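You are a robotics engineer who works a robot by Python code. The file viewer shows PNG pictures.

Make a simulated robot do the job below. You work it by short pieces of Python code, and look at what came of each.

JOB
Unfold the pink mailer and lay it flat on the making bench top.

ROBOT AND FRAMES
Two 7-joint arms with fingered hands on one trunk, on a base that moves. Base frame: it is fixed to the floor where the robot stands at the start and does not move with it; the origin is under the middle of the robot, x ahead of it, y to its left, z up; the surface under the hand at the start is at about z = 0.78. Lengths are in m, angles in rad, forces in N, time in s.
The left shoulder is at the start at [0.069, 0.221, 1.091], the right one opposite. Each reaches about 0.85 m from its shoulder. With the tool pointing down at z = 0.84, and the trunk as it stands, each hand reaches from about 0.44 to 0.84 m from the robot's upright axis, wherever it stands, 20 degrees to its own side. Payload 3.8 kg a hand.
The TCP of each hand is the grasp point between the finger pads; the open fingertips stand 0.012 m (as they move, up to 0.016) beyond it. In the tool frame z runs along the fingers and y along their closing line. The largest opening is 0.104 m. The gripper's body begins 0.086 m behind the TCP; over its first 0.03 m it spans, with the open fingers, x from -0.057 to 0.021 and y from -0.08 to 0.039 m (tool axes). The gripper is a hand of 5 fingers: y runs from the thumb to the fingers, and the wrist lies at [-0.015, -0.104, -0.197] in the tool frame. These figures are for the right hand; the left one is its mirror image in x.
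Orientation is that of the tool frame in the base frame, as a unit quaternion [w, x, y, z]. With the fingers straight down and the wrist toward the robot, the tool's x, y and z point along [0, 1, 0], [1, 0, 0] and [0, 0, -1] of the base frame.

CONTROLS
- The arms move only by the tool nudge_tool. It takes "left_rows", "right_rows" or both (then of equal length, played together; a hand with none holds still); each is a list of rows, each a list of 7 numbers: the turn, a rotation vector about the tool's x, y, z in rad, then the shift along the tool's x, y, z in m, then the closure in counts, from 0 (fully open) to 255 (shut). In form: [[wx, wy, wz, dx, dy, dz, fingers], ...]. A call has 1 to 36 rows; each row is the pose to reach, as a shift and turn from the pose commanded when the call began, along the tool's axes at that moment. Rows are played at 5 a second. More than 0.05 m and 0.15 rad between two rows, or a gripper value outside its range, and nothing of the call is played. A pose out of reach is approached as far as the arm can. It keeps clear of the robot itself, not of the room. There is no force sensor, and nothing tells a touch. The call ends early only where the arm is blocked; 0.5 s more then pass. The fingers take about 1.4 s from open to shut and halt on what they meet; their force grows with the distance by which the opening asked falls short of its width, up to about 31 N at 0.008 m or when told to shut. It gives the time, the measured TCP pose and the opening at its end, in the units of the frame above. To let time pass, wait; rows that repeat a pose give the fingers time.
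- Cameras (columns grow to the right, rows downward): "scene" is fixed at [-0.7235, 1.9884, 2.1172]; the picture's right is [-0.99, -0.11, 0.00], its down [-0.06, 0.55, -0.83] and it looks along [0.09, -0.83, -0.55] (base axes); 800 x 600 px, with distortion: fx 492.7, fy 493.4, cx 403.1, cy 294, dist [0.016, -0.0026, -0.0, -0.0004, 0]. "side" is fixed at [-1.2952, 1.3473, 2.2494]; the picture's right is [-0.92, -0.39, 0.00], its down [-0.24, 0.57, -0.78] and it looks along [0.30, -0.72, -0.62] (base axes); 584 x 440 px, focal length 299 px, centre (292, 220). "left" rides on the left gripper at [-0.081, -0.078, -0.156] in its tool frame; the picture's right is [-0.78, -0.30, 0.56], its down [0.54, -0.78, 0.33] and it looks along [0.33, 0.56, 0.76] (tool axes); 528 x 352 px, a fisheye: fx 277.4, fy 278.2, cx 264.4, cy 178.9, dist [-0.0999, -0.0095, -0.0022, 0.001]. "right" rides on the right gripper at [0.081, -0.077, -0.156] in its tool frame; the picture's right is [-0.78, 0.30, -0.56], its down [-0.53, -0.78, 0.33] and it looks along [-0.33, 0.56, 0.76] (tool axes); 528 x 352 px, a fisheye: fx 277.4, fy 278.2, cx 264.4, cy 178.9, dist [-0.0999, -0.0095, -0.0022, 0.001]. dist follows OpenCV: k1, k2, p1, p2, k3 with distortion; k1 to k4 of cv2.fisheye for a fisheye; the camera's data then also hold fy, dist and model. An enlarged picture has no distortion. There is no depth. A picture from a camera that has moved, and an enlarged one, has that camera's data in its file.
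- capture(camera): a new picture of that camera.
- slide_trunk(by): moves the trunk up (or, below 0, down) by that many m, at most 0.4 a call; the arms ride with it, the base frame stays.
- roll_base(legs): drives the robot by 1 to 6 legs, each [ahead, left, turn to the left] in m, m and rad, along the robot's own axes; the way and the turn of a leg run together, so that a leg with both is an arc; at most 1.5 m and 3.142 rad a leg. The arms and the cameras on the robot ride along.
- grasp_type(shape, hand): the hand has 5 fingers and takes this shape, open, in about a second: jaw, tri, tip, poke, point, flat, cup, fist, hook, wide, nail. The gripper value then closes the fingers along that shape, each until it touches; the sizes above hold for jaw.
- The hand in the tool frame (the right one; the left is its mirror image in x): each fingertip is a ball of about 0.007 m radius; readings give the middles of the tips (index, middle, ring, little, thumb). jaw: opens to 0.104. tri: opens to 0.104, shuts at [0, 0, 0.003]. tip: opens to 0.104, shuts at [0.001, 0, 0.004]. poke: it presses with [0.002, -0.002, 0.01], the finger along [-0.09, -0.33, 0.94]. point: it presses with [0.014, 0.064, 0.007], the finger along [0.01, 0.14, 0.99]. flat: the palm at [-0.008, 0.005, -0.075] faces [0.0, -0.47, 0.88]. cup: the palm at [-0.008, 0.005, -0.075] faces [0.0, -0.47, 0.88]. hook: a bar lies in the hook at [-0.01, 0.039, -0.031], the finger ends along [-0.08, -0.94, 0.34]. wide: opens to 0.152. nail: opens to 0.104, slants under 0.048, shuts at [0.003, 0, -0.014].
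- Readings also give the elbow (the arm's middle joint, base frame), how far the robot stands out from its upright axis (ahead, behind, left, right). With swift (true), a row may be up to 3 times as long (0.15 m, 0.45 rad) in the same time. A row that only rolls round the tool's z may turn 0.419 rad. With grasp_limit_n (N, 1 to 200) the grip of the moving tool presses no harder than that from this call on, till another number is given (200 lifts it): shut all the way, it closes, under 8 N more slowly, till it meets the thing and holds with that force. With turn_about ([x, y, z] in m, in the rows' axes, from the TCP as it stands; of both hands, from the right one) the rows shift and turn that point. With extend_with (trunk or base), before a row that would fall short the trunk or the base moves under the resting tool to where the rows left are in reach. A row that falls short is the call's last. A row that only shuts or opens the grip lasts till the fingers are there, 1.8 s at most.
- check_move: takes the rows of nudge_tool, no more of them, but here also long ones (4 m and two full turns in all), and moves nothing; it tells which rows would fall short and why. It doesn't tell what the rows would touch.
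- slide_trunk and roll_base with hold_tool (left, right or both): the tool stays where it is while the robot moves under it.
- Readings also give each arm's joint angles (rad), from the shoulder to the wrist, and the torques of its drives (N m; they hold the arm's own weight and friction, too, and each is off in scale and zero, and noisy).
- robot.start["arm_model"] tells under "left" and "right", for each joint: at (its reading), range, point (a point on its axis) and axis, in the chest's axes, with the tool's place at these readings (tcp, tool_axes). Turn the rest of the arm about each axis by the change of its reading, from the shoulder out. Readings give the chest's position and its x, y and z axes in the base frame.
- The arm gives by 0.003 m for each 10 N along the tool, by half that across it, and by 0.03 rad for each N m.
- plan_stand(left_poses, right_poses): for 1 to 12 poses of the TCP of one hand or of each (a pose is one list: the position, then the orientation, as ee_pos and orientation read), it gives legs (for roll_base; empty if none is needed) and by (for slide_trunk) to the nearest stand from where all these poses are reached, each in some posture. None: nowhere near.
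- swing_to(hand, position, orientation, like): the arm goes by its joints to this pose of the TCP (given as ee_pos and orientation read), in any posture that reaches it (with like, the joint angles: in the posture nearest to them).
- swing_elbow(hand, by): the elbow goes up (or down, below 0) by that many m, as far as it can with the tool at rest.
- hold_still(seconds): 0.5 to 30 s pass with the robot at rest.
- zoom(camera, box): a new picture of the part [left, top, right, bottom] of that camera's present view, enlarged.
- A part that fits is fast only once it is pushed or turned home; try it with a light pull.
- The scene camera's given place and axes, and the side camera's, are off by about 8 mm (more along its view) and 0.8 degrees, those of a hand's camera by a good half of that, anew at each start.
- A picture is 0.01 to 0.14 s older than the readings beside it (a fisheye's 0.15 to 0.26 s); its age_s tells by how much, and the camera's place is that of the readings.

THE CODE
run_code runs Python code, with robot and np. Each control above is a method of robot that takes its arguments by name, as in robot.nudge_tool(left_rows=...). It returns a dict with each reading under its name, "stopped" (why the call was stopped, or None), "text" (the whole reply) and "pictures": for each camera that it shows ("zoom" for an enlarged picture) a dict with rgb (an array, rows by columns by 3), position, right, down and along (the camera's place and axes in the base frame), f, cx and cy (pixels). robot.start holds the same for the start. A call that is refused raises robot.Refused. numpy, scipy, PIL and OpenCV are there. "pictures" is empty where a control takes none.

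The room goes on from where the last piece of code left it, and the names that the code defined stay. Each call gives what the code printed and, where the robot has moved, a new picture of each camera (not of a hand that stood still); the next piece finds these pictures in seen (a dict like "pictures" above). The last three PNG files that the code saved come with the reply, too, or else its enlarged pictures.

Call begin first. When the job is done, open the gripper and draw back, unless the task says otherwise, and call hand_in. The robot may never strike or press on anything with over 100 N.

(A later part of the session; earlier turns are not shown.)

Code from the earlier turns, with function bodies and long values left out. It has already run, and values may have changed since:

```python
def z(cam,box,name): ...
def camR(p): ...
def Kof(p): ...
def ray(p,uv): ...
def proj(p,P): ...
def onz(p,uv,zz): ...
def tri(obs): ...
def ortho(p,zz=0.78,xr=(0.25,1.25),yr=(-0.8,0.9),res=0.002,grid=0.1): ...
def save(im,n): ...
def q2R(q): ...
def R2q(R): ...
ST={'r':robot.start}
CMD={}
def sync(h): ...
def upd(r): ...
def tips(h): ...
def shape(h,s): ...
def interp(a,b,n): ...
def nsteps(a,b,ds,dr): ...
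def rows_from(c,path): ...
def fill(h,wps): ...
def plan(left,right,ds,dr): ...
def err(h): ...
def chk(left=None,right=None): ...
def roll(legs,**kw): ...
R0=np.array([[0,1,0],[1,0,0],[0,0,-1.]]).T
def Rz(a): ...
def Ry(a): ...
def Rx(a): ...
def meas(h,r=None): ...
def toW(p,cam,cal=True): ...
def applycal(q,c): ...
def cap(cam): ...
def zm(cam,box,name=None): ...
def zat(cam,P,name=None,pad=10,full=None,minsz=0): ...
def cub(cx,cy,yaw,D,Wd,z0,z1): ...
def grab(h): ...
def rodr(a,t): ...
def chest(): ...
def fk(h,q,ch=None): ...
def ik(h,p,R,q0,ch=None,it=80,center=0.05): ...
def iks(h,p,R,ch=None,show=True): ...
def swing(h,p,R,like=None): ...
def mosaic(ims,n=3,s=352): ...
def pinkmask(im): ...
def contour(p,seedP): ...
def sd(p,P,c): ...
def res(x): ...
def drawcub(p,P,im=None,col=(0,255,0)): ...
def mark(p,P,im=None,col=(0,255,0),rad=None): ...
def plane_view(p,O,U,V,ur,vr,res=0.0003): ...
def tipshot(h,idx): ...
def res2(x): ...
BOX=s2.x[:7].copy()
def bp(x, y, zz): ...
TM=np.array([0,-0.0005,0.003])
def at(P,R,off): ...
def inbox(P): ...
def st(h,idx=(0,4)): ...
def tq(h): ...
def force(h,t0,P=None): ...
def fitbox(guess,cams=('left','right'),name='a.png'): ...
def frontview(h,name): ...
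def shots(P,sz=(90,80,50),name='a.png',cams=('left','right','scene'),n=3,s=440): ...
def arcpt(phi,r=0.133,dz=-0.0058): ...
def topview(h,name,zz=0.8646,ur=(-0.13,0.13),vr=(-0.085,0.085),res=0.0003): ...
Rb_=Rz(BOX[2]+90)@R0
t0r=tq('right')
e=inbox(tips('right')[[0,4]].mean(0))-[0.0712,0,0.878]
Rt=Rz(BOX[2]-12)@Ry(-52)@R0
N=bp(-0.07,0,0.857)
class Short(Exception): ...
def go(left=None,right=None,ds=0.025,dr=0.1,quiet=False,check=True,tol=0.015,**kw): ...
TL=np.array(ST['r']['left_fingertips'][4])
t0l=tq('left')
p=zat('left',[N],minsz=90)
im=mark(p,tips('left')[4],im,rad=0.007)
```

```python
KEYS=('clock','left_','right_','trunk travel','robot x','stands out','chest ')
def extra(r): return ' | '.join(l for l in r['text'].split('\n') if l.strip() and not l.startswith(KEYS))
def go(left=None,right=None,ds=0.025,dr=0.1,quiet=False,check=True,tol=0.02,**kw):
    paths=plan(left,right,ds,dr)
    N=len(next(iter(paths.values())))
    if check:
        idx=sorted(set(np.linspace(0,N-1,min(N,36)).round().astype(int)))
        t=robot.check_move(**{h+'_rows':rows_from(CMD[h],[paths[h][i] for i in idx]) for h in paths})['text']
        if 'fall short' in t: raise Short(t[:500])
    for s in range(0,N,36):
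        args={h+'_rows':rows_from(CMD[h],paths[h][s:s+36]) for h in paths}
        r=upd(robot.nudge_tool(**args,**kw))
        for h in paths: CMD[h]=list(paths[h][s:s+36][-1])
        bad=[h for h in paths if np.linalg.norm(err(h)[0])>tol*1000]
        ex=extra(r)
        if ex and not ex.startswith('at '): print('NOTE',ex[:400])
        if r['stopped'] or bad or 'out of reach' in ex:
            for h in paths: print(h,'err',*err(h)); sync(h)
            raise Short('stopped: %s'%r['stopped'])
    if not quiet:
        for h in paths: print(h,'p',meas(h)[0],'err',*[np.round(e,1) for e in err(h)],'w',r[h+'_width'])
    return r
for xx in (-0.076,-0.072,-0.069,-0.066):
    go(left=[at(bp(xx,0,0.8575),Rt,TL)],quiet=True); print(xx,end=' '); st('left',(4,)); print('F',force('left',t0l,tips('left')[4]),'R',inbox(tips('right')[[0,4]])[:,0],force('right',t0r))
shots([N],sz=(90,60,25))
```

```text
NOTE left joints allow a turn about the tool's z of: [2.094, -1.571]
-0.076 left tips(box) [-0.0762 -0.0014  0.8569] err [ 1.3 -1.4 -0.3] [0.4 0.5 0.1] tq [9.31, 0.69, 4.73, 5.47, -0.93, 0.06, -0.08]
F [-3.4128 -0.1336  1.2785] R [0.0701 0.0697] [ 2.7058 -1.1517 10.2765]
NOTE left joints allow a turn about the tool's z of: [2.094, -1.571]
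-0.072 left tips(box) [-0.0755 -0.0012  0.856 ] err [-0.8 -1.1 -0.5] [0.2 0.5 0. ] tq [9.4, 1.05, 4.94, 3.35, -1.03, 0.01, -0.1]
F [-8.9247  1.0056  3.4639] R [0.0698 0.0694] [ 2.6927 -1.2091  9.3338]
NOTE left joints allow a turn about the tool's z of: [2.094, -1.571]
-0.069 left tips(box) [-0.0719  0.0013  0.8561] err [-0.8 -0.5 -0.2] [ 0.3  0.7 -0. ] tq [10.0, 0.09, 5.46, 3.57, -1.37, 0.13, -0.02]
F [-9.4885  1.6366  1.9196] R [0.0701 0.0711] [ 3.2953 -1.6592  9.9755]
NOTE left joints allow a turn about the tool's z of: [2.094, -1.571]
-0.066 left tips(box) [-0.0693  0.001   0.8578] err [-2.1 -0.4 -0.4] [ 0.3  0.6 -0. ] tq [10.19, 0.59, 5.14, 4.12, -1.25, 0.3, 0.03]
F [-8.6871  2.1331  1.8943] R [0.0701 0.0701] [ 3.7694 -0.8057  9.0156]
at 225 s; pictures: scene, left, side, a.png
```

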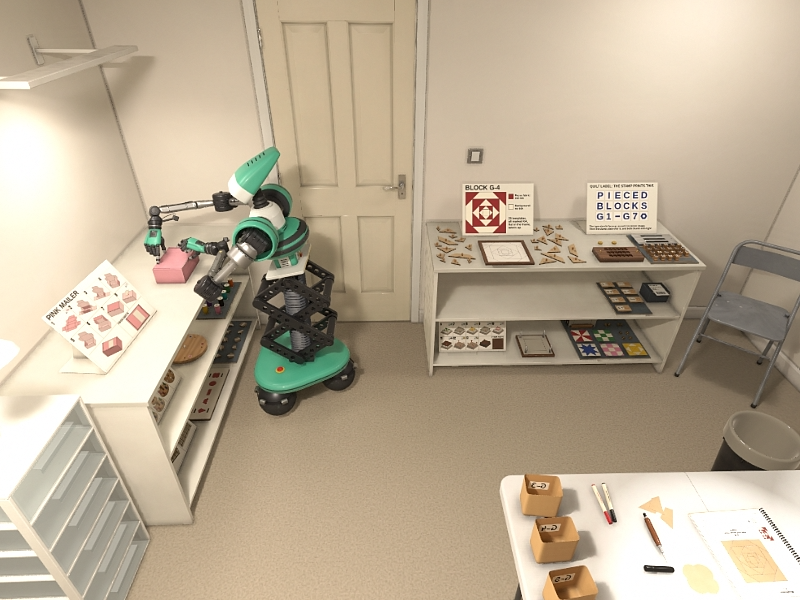

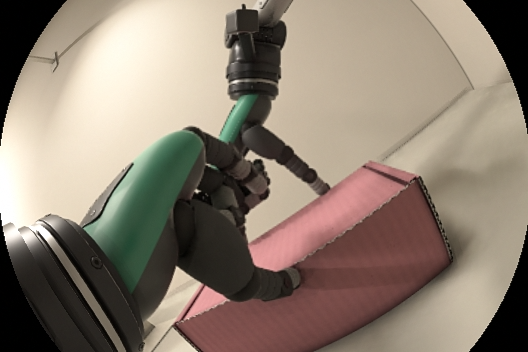

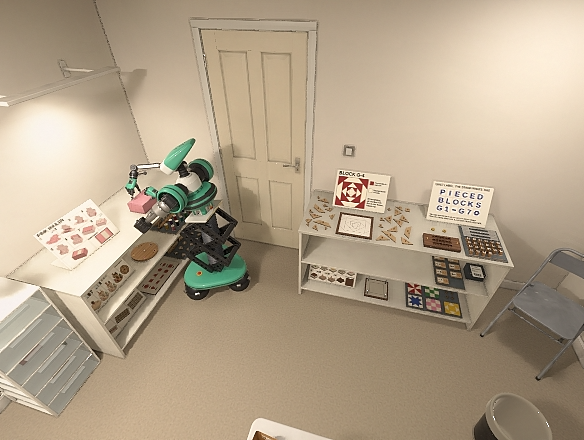

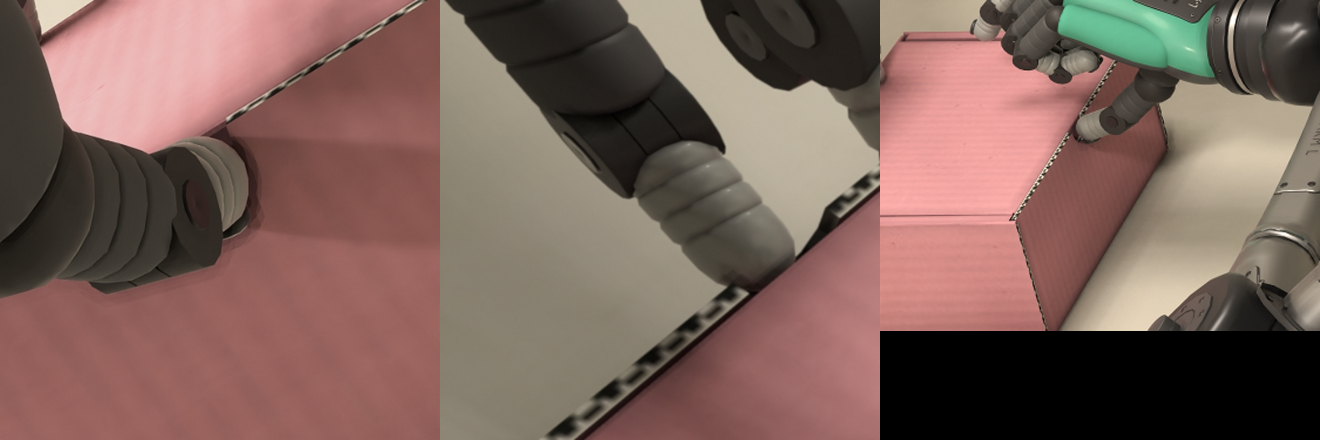

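```python
KEYS=KEYS+('left joints allow','right joints allow')
im=topview('right',None,zz=0.861,ur=(-0.13,0.13),vr=(-0.09,0.085))
im2=topview('right',None,zz=0.861,ur=(-0.04,0.04),vr=(-0.09,-0.05),res=0.0001)
save(im,'a.png'); save(im2,'b.png')
print(inbox(tips('left')[4]))
```

```text
[-0.0693  0.001   0.8578]
at 225 s; pictures: a.png, b.png
```

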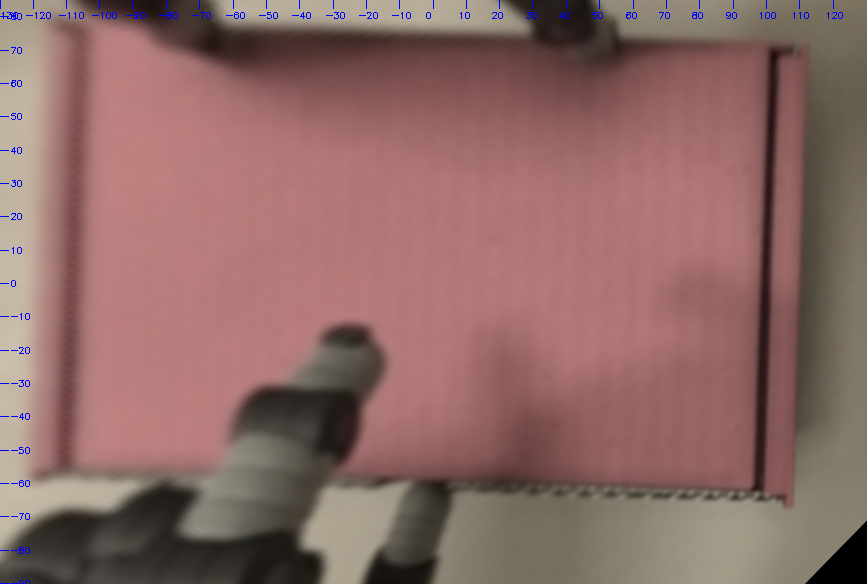

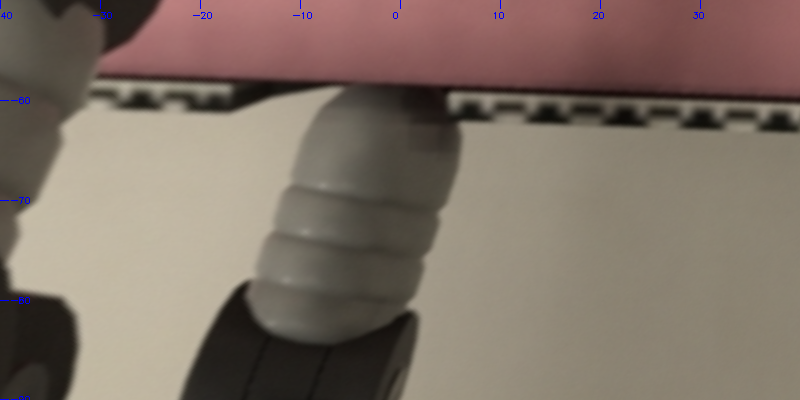

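```python
go(left=[at(bp(-0.10,0,0.8575),Rt,TL),at(bp(-0.11,0,0.91),Rz(BOX[2]-12)@Ry(-30)@R0,TL),((0.53,-0.10,0.96),Rz(-10)@Ry(-15)@R0)],ds=0.02)
go(right=[at(bp(0.071,0,0.89),Rb_,TM),at(bp(0.06,-0.04,0.96),Rz(80)@R0,TM)],ds=0.02)
shape('left','flat'); robot.hold_still(seconds=0.5); r=upd(robot.hold_still(seconds=0.5)); print(r['left_fingertips'])
shots(tips('left')[:4],sz=(110,110,35))
x=fitbox([0.640,-0.142,2],cams=('right',),name='b.png')
```

```text
left p [ 0.5295 -0.1004  0.9594] err [-0.5 -0.4 -0.6] [ 0.2  0.1 -0.1] w 0.0656
right p [ 0.6936 -0.1827  0.9623] err [-1.9 -0.8 -0.7] [0.  0.1 0.1] w 0.0951
[[-0.0114, 0.0963, -0.0235], [0.0111, 0.1057, -0.0196], [0.0329, 0.0972, -0.024], [0.0557, 0.0746, -0.0358], [-0.0409, 0.056, -0.0464]]
[ 0.6429 -0.1439  1.2514] 2.318020504252297
at 232 s; pictures: scene, right, left, side, a.png, b.png
```

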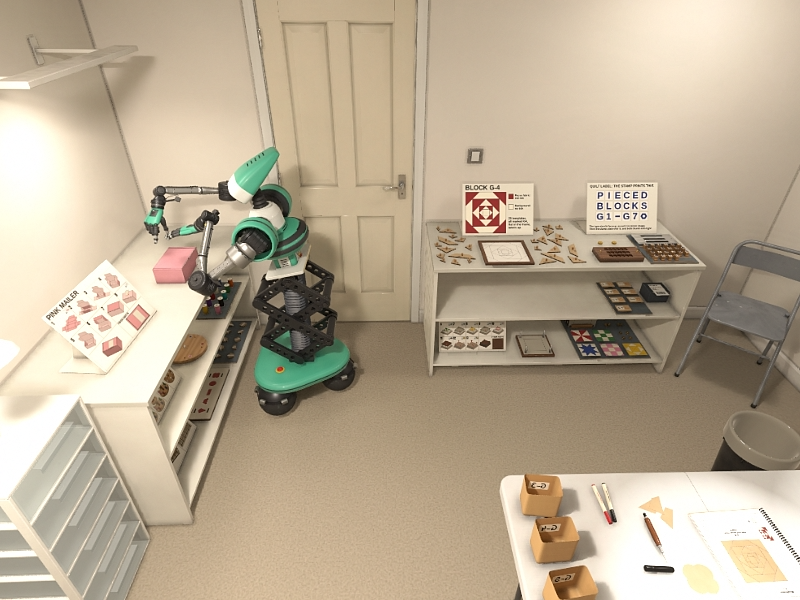

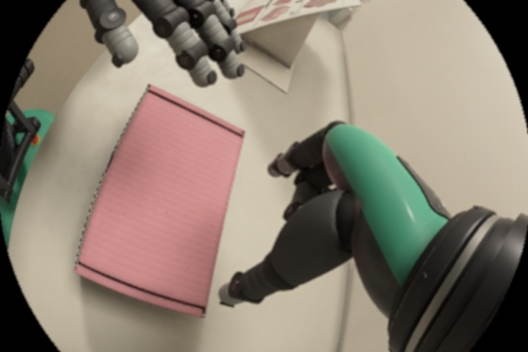

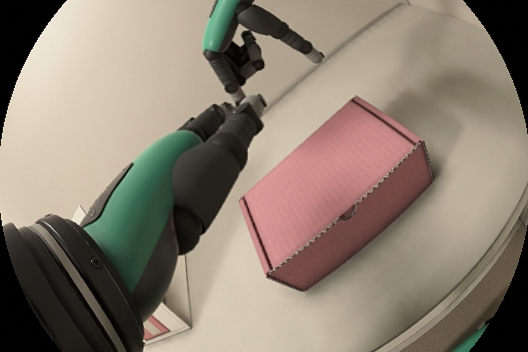

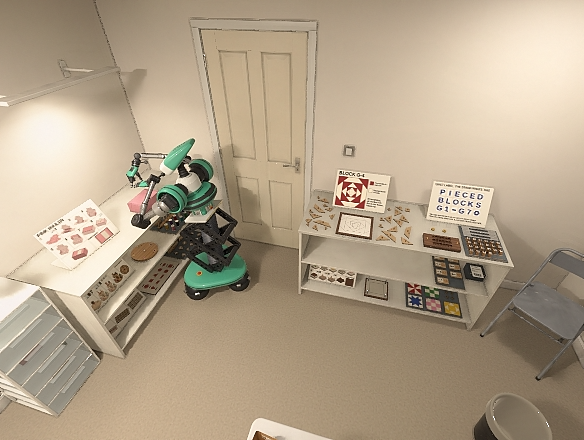

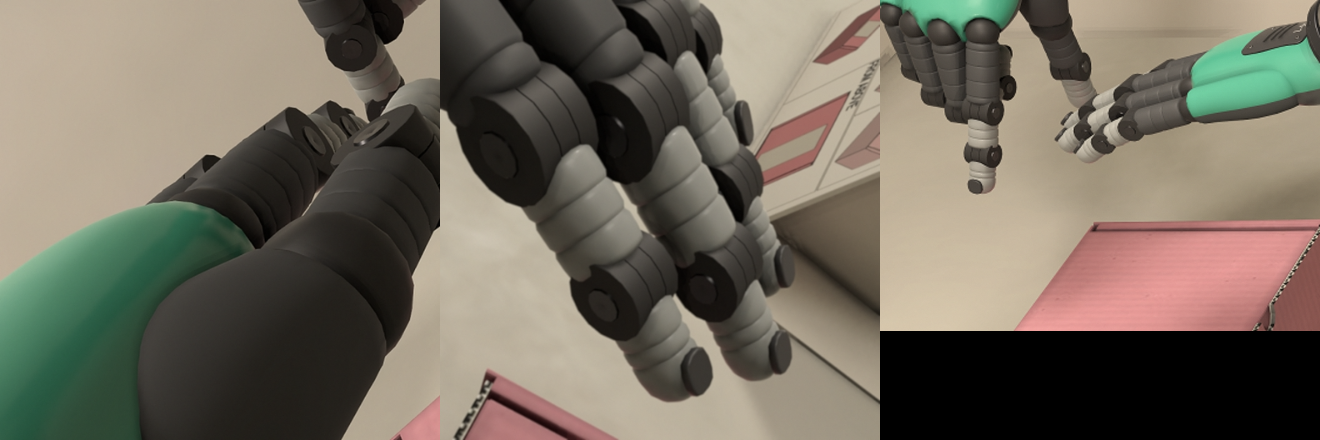

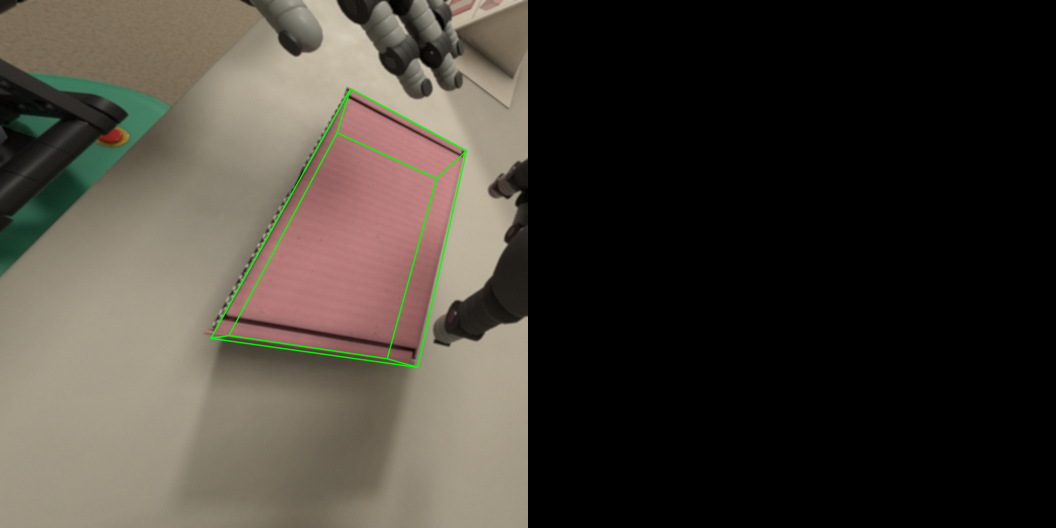

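```python
x=fitbox([0.640,-0.142,2],cams=('left',),name='b.png'); BOX[:3]=x
TF=np.array([0.0111,0.1055,-0.0196]); Rf=Rz(BOX[2]-5)@Ry(-42)@R0
iks('left',*at(bp(-0.085,0,0.857),Rf,TF))
go(left=[at(bp(-0.06,0.0,0.96),Rz(-8)@Ry(-15)@R0,TF),at(bp(-0.085,0,0.90),Rz(-5)@Ry(-25)@R0,TF),at(bp(-0.095,0,0.865),Rf,TF),at(bp(-0.085,0,0.857),Rf,TF)],ds=0.02); st('left',(1,)); print(ST['r']['left_joint angles'],ST['r']['left_elbow'])
N=bp(-0.07,0,0.857)
shots([N],sz=(90,60,25))
im=topview('right',None,zz=0.861,ur=(-0.13,0.13),vr=(-0.10,0.085)); save(im,'c.png')
```

```text
[ 0.639  -0.1447  0.9943] 0.6655733943562661
   [ 0.08  0.23 -1.05  2.07 -1.21 -1.08  1.19] mg 0.45 elbow [0.12 0.16 0.8 ]
   [ 0.03  0.2  -1.01  2.07  1.9   1.03 -1.97] mg 0.45 elbow [0.11 0.15 0.8 ]
   [-0.45 -0.23 -0.69  2.07  1.59  0.46 -2.12] mg 0.17 elbow [-0.01  0.04  0.86]
   [ 1.98 -0.35 -2.49  2.07 -2.68  1.86 -0.4 ] mg 0.05 elbow [0.41 0.   1.12]
left p [ 0.488  -0.1545  0.7696] err [-0.1 -1.8 -2.2] [0.  0.1 0.1] w 0.0962
left tips(box) [-0.0848 -0.0018  0.8547] err [-0.1 -1.8 -2.2] [0.  0.1 0.1] tq [6.9, -0.77, 3.44, 7.49, -0.97, 0.0, -0.02]
[0.953, 0.368, -1.77, 2.061, -0.714, -1.709, 1.621] [0.3047, 0.2449, 0.8794]
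at 235 s; pictures: scene, left, side, b.png, a.png, c.png
```

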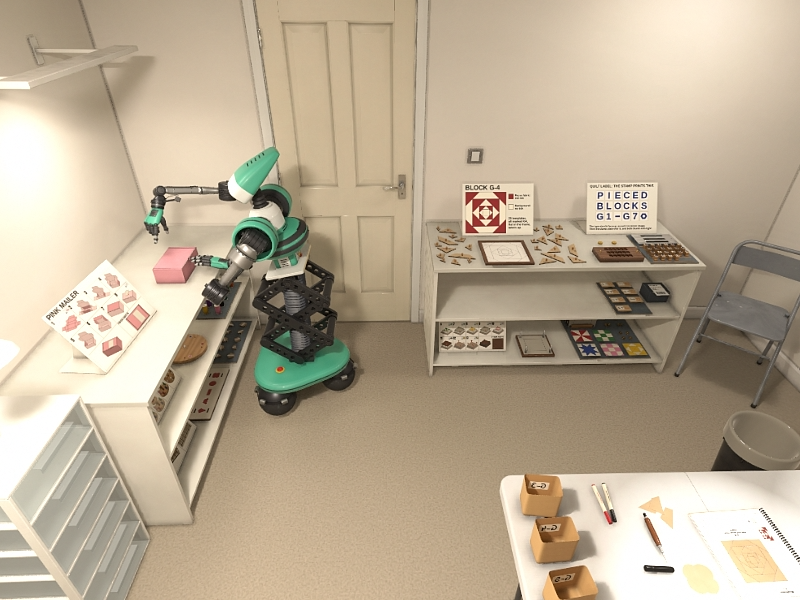

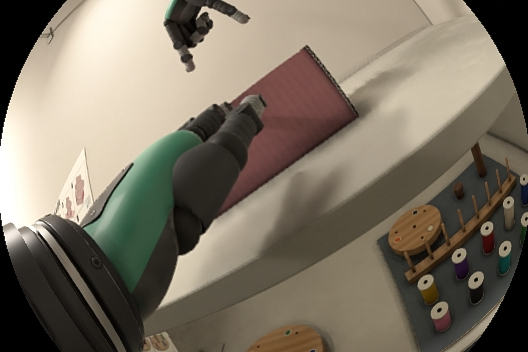

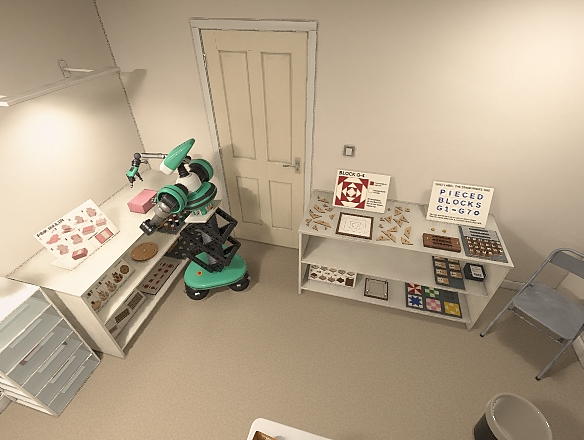

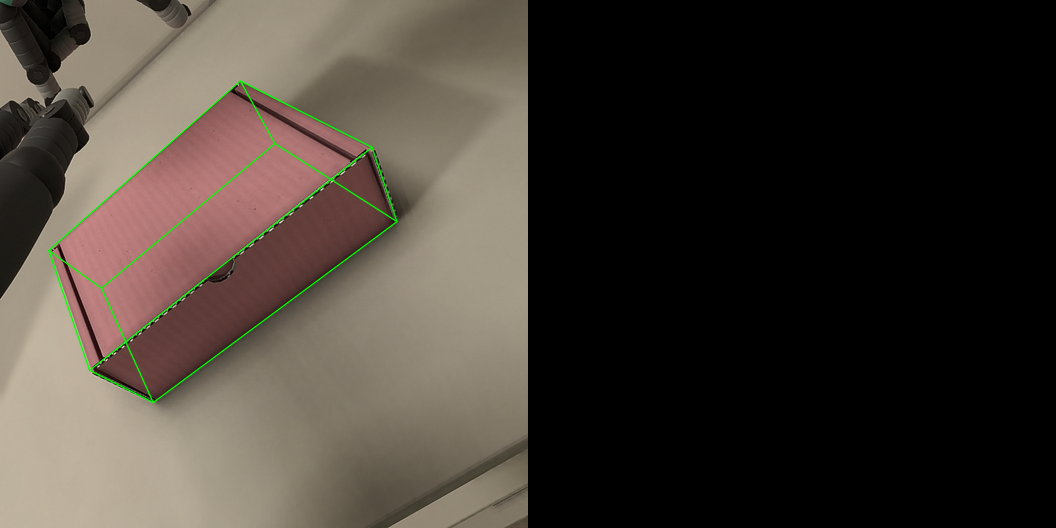

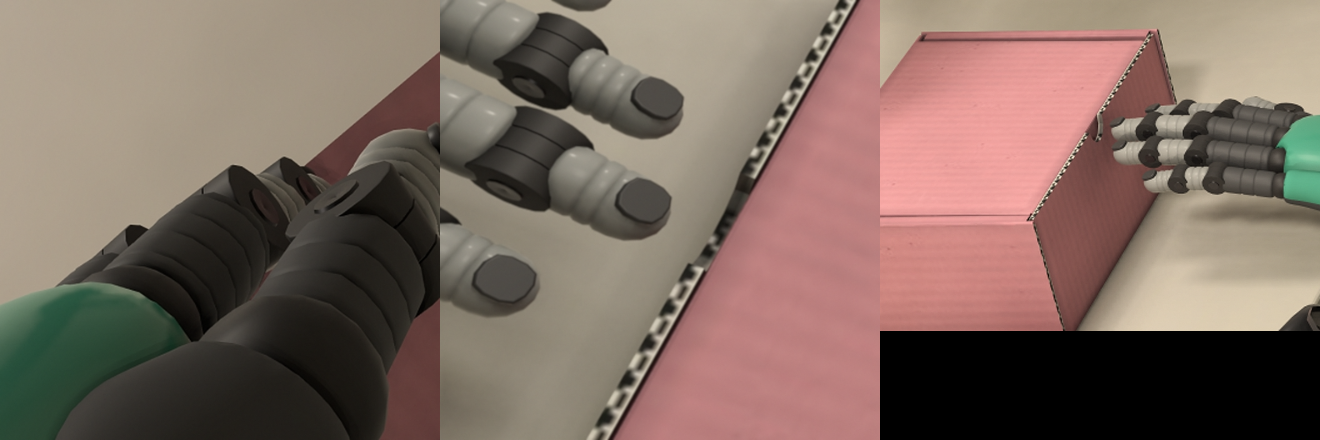

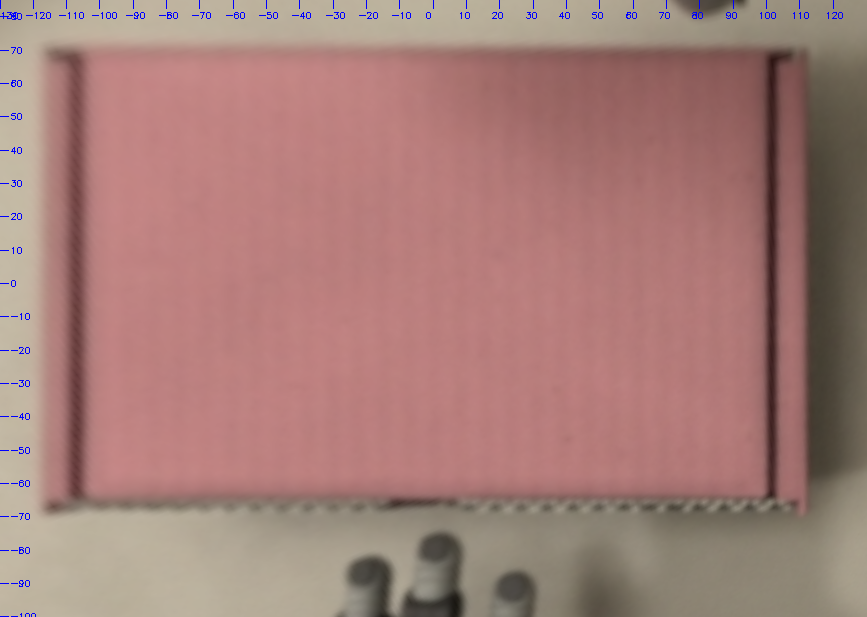

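```python
BOX[1]+=0.0025; BOX[0]+=0.0005
Rf=Rz(BOX[2]-3)@Ry(-46)@R0; Rb_=Rz(BOX[2]+90)@R0
def servo(h,P,R,off,idx,n=2,tol=0.0012):
    # bring fingertip(s) idx to P (free air), correcting the steady error
    c=np.array(P,float)
    go(**{h:[at(c,R,off)]},quiet=True,ds=0.015)
    for k in range(n):
        e=tips(h)[list(idx)].mean(0)-P
        if np.linalg.norm(e)<tol: break
        c=c-0.7*e; go(**{h:[at(c,R,off)]},quiet=True,check=False)
    return c-P
oL=servo('left',bp(-0.081,0,0.857),Rf,TF,(1,)); print(oL); st('left',(1,))
go(right=[at(bp(0.082,0,0.90),Rb_,TM),at(bp(0.082,0,0.868),Rb_,TM)],ds=0.02)
go(right=[at(bp(0.078,0,0.868),Rb_,TM)],left=[at(bp(-0.075,0,0.857)+oL,Rf,TF)],quiet=True); st('right'); st('left',(1,)); t0r=tq('right'); t0l=tq('left')
im=topview('right',None,zz=0.861,ur=(-0.04,0.04),vr=(-0.09,-0.05),res=0.00015); im2=topview('right',None,zz=0.8646,ur=(-0.08,0.08),vr=(0.04,0.10),res=0.0003)
save(np.vstack([im[:,:533],im2[:,:533]]),'b.png')
shots([N],sz=(20,),cams=('scene',),n=1,s=600)
```

```text
[0. 0. 0.]
left tips(box) [-0.0808 -0.0006  0.8571] err [-0.3 -0.4  0.2] [0.2 0.3 0.2] tq [6.97, -1.72, 3.46, 7.54, -1.04, 0.0, 0.01]
right p [ 0.7204 -0.1384  0.8718] err [-1.1  1.8  0.8] [ 0.1 -0.1 -0. ] w 0.0951
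right tips(box) [0.0756 0.0537 0.8688] [ 0.0763 -0.053   0.8688] err [-1.7  1.2  0.9] [ 0.1 -0.1 -0. ] tq [17.6, 1.28, 6.88, 1.04, 0.82, 0.22, 0.03]
left tips(box) [-0.0743 -0.0014  0.8555] err [-0.  -1.4 -1.2] [0.1 0.4 0.1] tq [7.06, -1.52, 3.32, 6.7, -1.02, -0.02, 0.04]
at 239 s; pictures: scene, right, left, side, b.png, a.png
```

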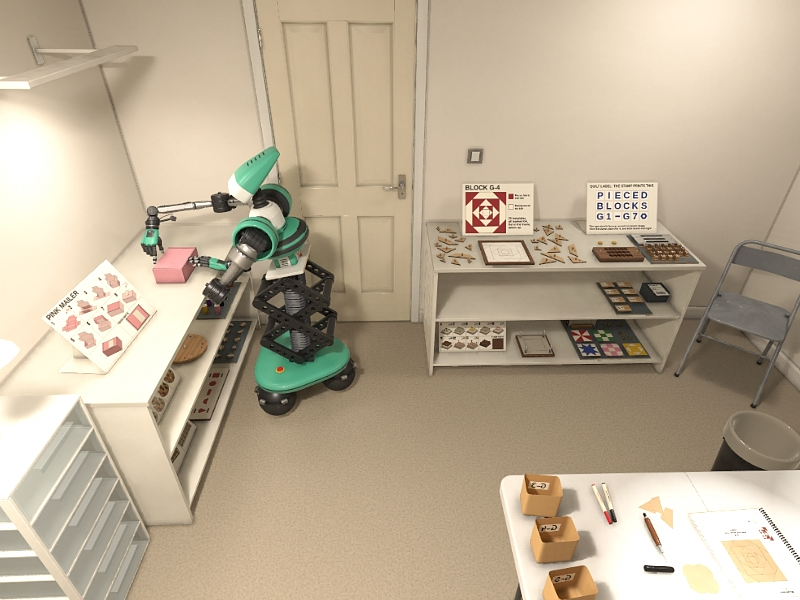

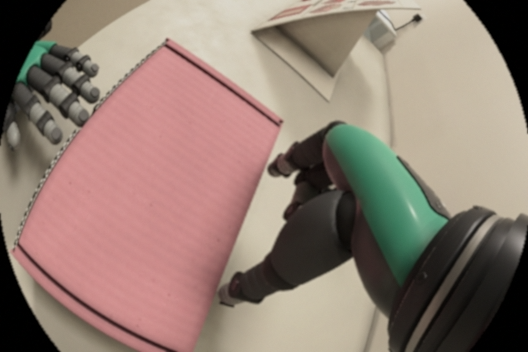

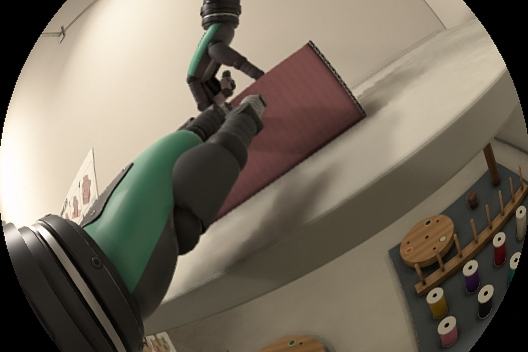

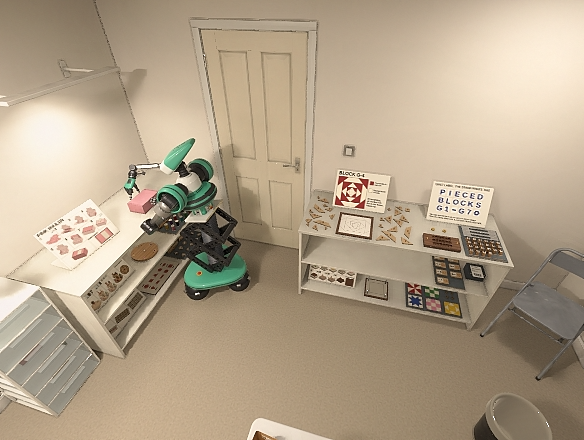

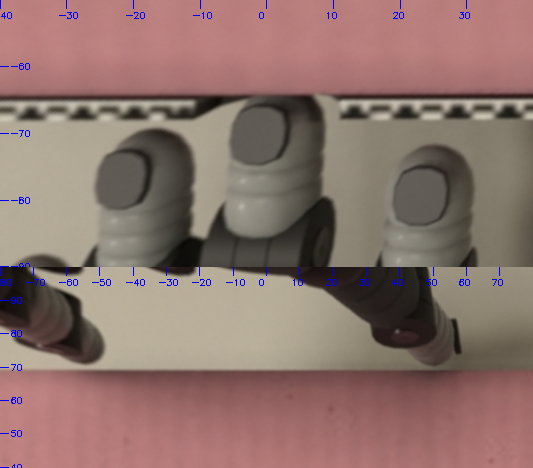

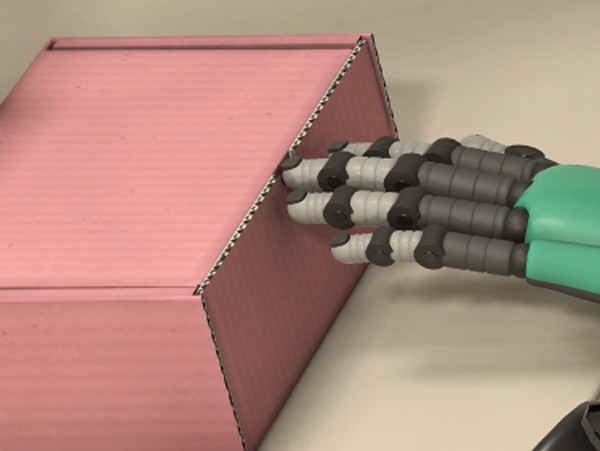

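```python
def rep():
    print(' L',inbox(tips('left')[1]),force('left',t0l,tips('left')[1]).round(1),' R',*inbox(tips('right')[[0,4]]),force('right',t0r).round(1))
for xl,xr,zr in ((-0.072,0.074,0.868),(-0.071,0.071,0.866),(-0.069,0.068,0.864),(-0.068,0.065,0.862)):
    go(left=[at(bp(xl,0.0015,0.8575),Rf,TF)],right=[at(bp(xr,0,zr),Rb_,TM)],quiet=True,check=False); rep()
def notchpics():
    im=topview('right',None,zz=0.861,ur=(-0.04,0.04),vr=(-0.09,-0.05),res=0.00015); im2=topview('right',None,zz=0.8646,ur=(-0.08,0.08),vr=(0.04,0.10),res=0.0003)
    a=np.vstack([im[:,:533],im2[:,:533]])
    save(mosaic([a,zat('scene',[N],minsz=22)['rgb']],2,533),'a.png')
notchpics()
```

```text
L [-0.0718  0.0009  0.8568] [-1.8 -0.2  0.1]  R [0.0736 0.0538 0.8694] [ 0.0739 -0.0526  0.8706] [1.8 0.4 1.4]
 L [-0.0712 -0.0014  0.8571] [-2.8 -0.  -0.1]  R [0.0705 0.0539 0.8689] [ 0.0714 -0.053   0.8687] [3.9 0.2 3.3]
 L [-0.07    0.0002  0.8595] [-3.7 -0.3 -0.2]  R [0.0652 0.0554 0.868 ] [ 0.0675 -0.0557  0.8682] [ 3.5 -0.1  6.4]
 L [-0.0701  0.001   0.8592] [-4.5 -0.3 -0.2]  R [0.0637 0.0581 0.87  ] [ 0.0691 -0.0542  0.8693] [4.1 0.  8.4]
at 241 s; pictures: scene, right, left, side, a.png
```

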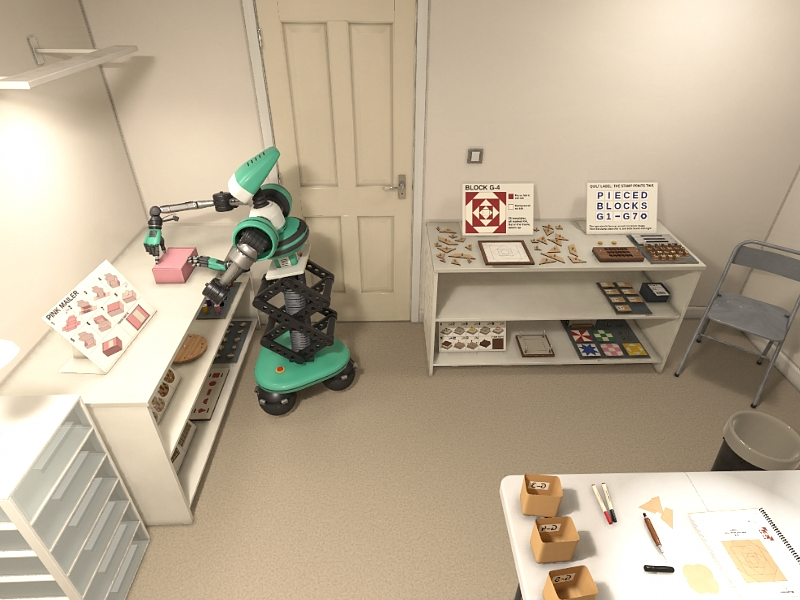

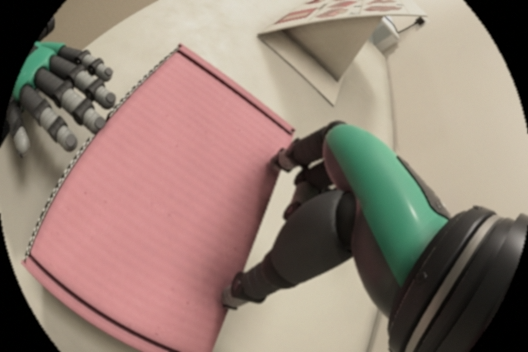

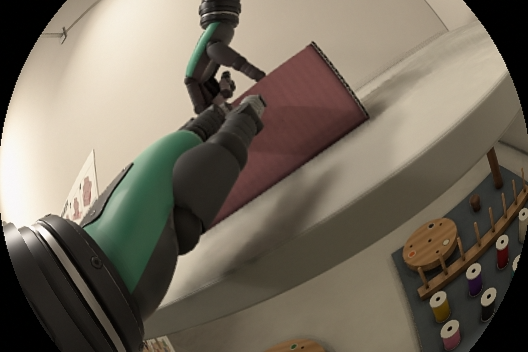

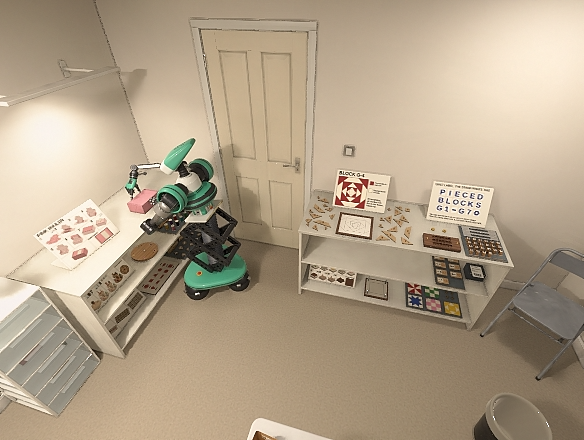

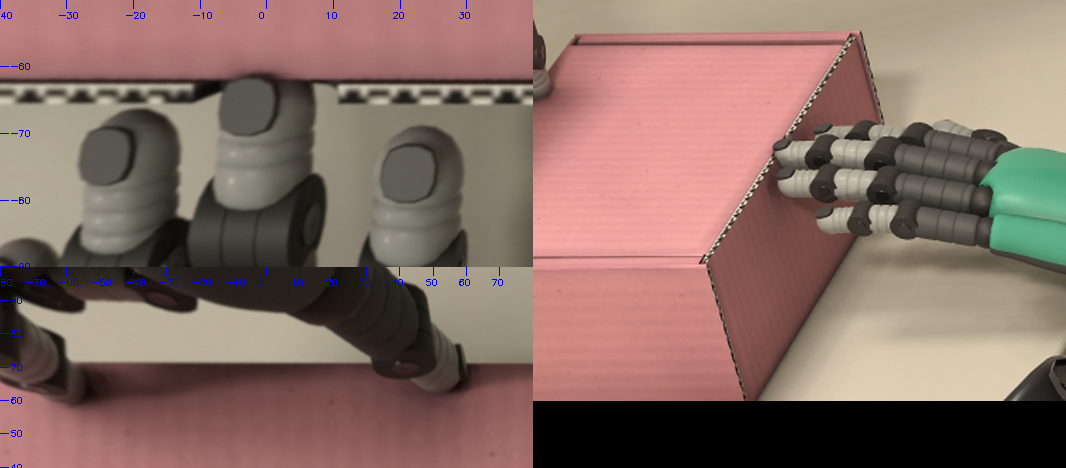

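```python
for xl,zl in ((-0.0675,0.860),(-0.0675,0.863),(-0.0675,0.866)):
    go(left=[at(bp(xl,0.0015,zl),Rf,TF)],quiet=True,check=False); rep()
notchpics()
```

```text
L [-0.0696  0.0011  0.8591] [-4.8 -0.3 -0.4]  R [0.0646 0.0579 0.8706] [ 0.0653 -0.0554  0.8713] [ 4.3 -1.3  7.6]
 L [-0.0667  0.0002  0.8625] [-3.6  0.1 -1.1]  R [0.0648 0.0581 0.8707] [ 0.0655 -0.054   0.8694] [ 4.5 -1.   8. ]
 L [-0.0673  0.0013  0.8689] [-0.7  0.4 -0.2]  R [0.0647 0.0586 0.8696] [ 0.0641 -0.0546  0.8686] [ 2.4 -1.   8. ]
at 243 s; pictures: scene, left, side, a.png
```

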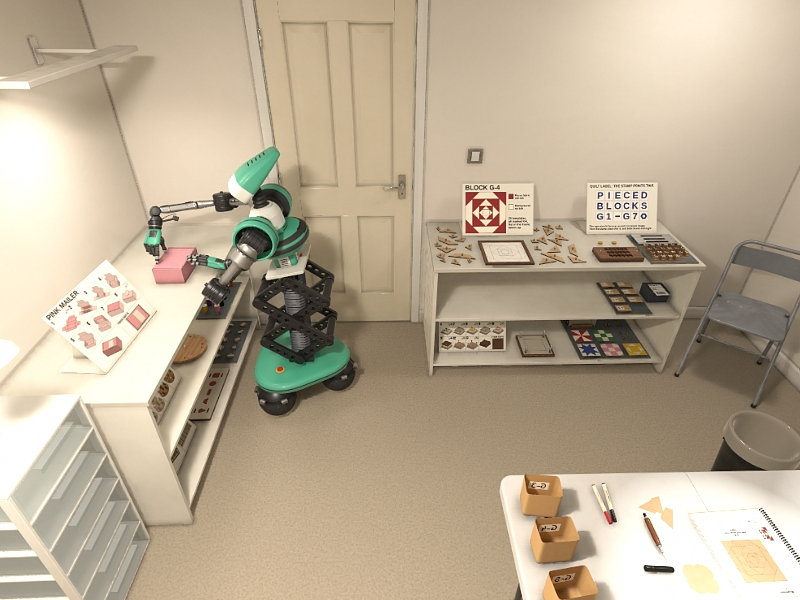

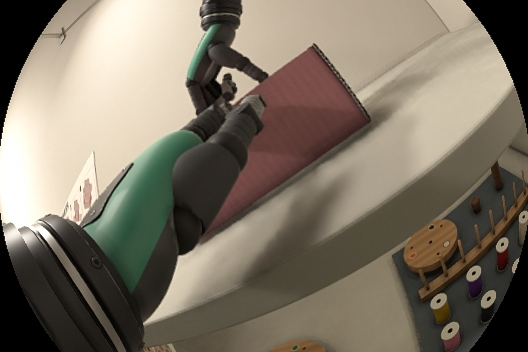

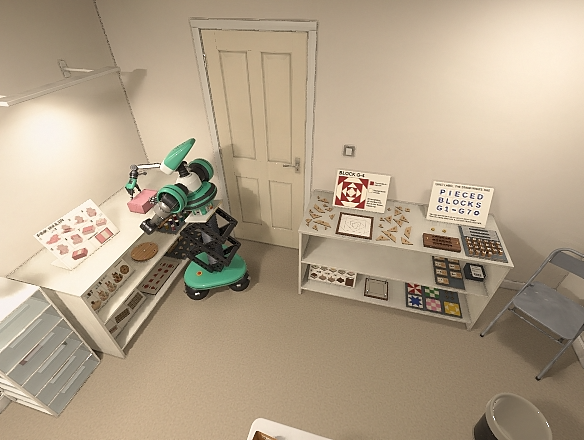

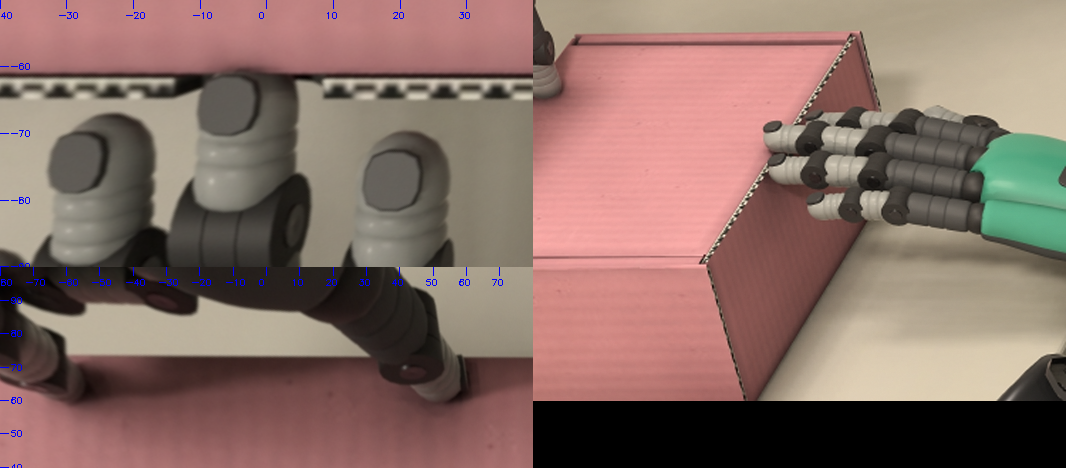

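```python
go(left=[at(bp(-0.082,0.0015,0.866),Rf,TF),at(bp(-0.082,0.0015,0.856),Rf,TF)],quiet=True)
go(right=[at(bp(0.066,0,0.88),Rb_,TM),at(bp(0.084,0,0.88),Rb_,TM),at(bp(0.084,0,0.8635),Rb_,TM)],quiet=True,ds=0.01)
st('right'); st('left',(1,))
save(topview('right',None,zz=0.8625,ur=(-0.13,0.13),vr=(-0.10,0.10)),'a.png')
save(zat('scene',[bp(0.07,0.11,0.865),bp(-0.07,-0.11,0.865),bp(-0.07,0.11,0.78)],pad=3)['rgb'],'b.png')
```

```text
right tips(box) [0.0839 0.052  0.8616] [ 0.0841 -0.0543  0.8634] err [ 0.3  0.9 -0.3] [0.1 0.2 0.1] tq [18.11, 1.31, 7.2, 1.44, 0.87, 0.16, 0.04]
left tips(box) [-0.0806  0.0007  0.8546] err [ 1.  -0.5 -1.5] [0.3 0.1 0.1] tq [7.18, -0.9, 3.44, 7.24, -1.07, -0.06, 0.01]
at 247 s; pictures: scene, right, left, side, a.png, b.png
```

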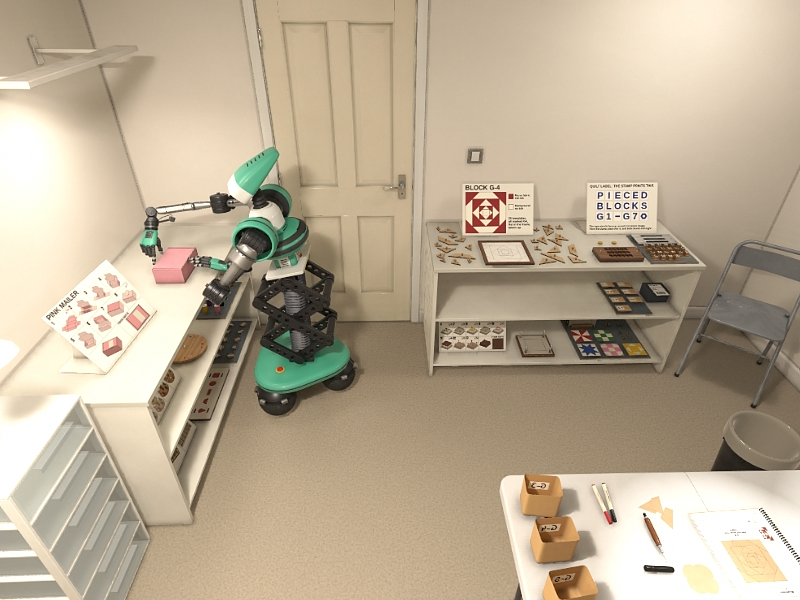

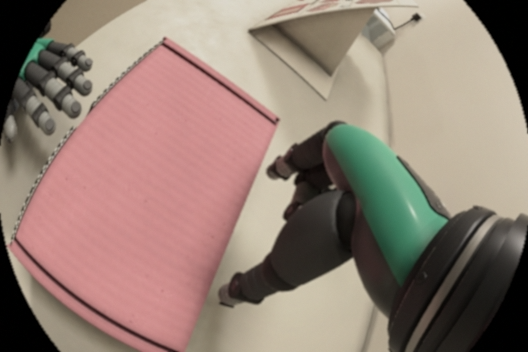

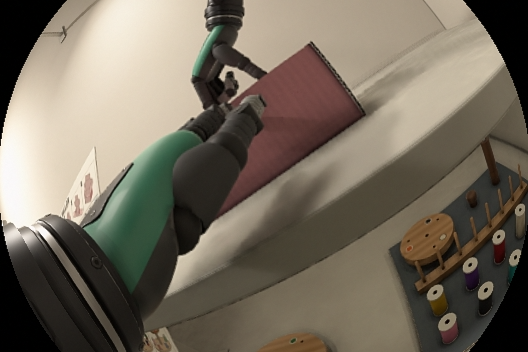

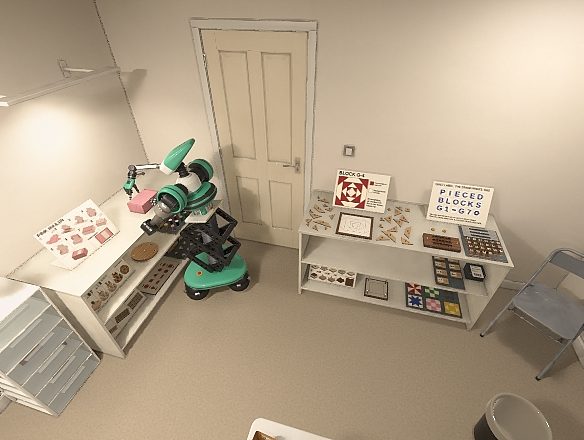

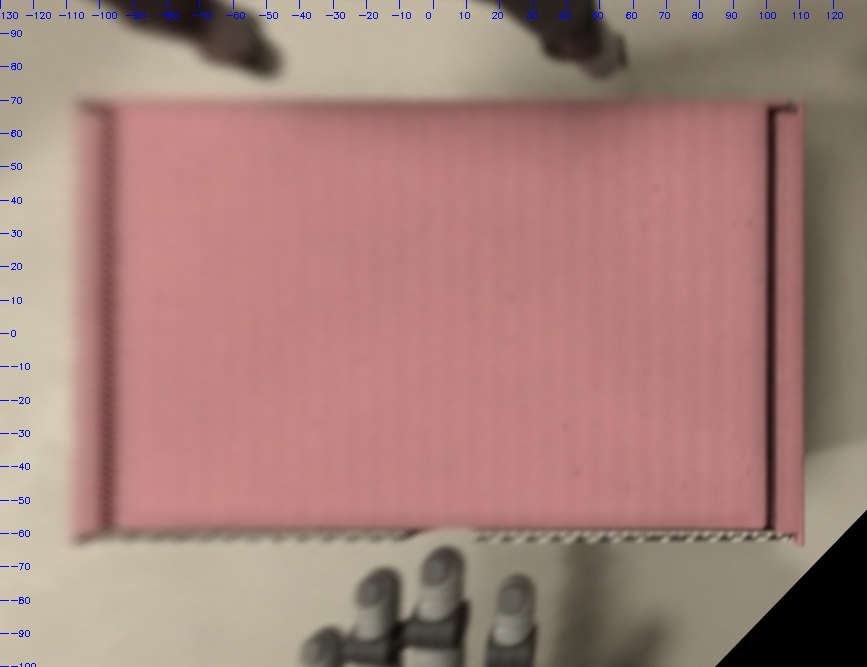

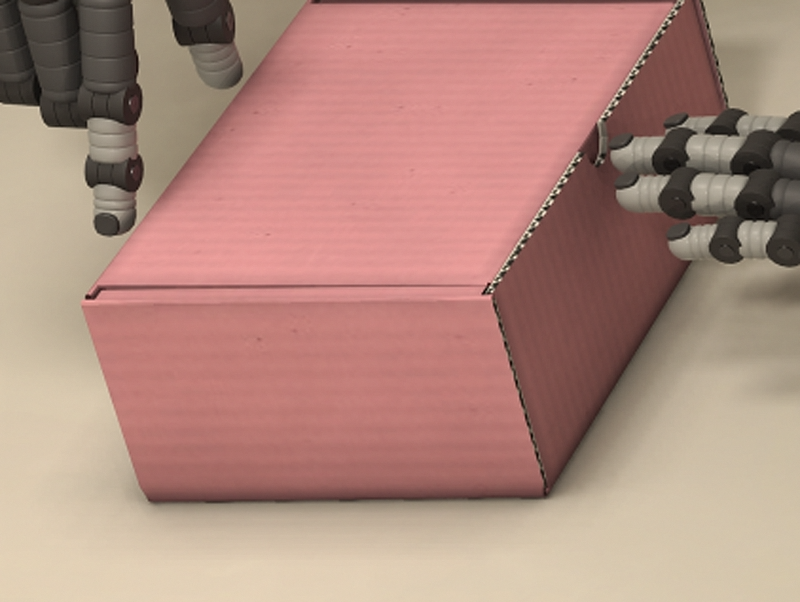

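```python
ST['still']=None
def cap(cam):
    if ST['still'] is not ST['r']:
        upd(robot.hold_still(seconds=0.5)); ST['still']=ST['r']
    r=robot.capture(camera=cam); return toW(r['pictures'][cam],cam)
save(topview('right',None,zz=0.8625,ur=(-0.13,0.13),vr=(-0.10,0.10)),'a.png')
st('right'); st('left',(1,))
```

```text
right tips(box) [0.084  0.0522 0.862 ] [ 0.0842 -0.0541  0.8638] err [0.3 1.1 0.1] [0.1 0.1 0.1] tq [17.83, 1.89, 6.77, 1.13, 0.92, 0.17, 0.02]
left tips(box) [-0.0806  0.0009  0.8545] err [ 1.  -0.5 -1.5] [0.2 0.2 0.1] tq [7.13, -1.25, 3.43, 7.22, -1.0, -0.04, 0.02]
at 247 s; pictures: scene, side, a.png
```

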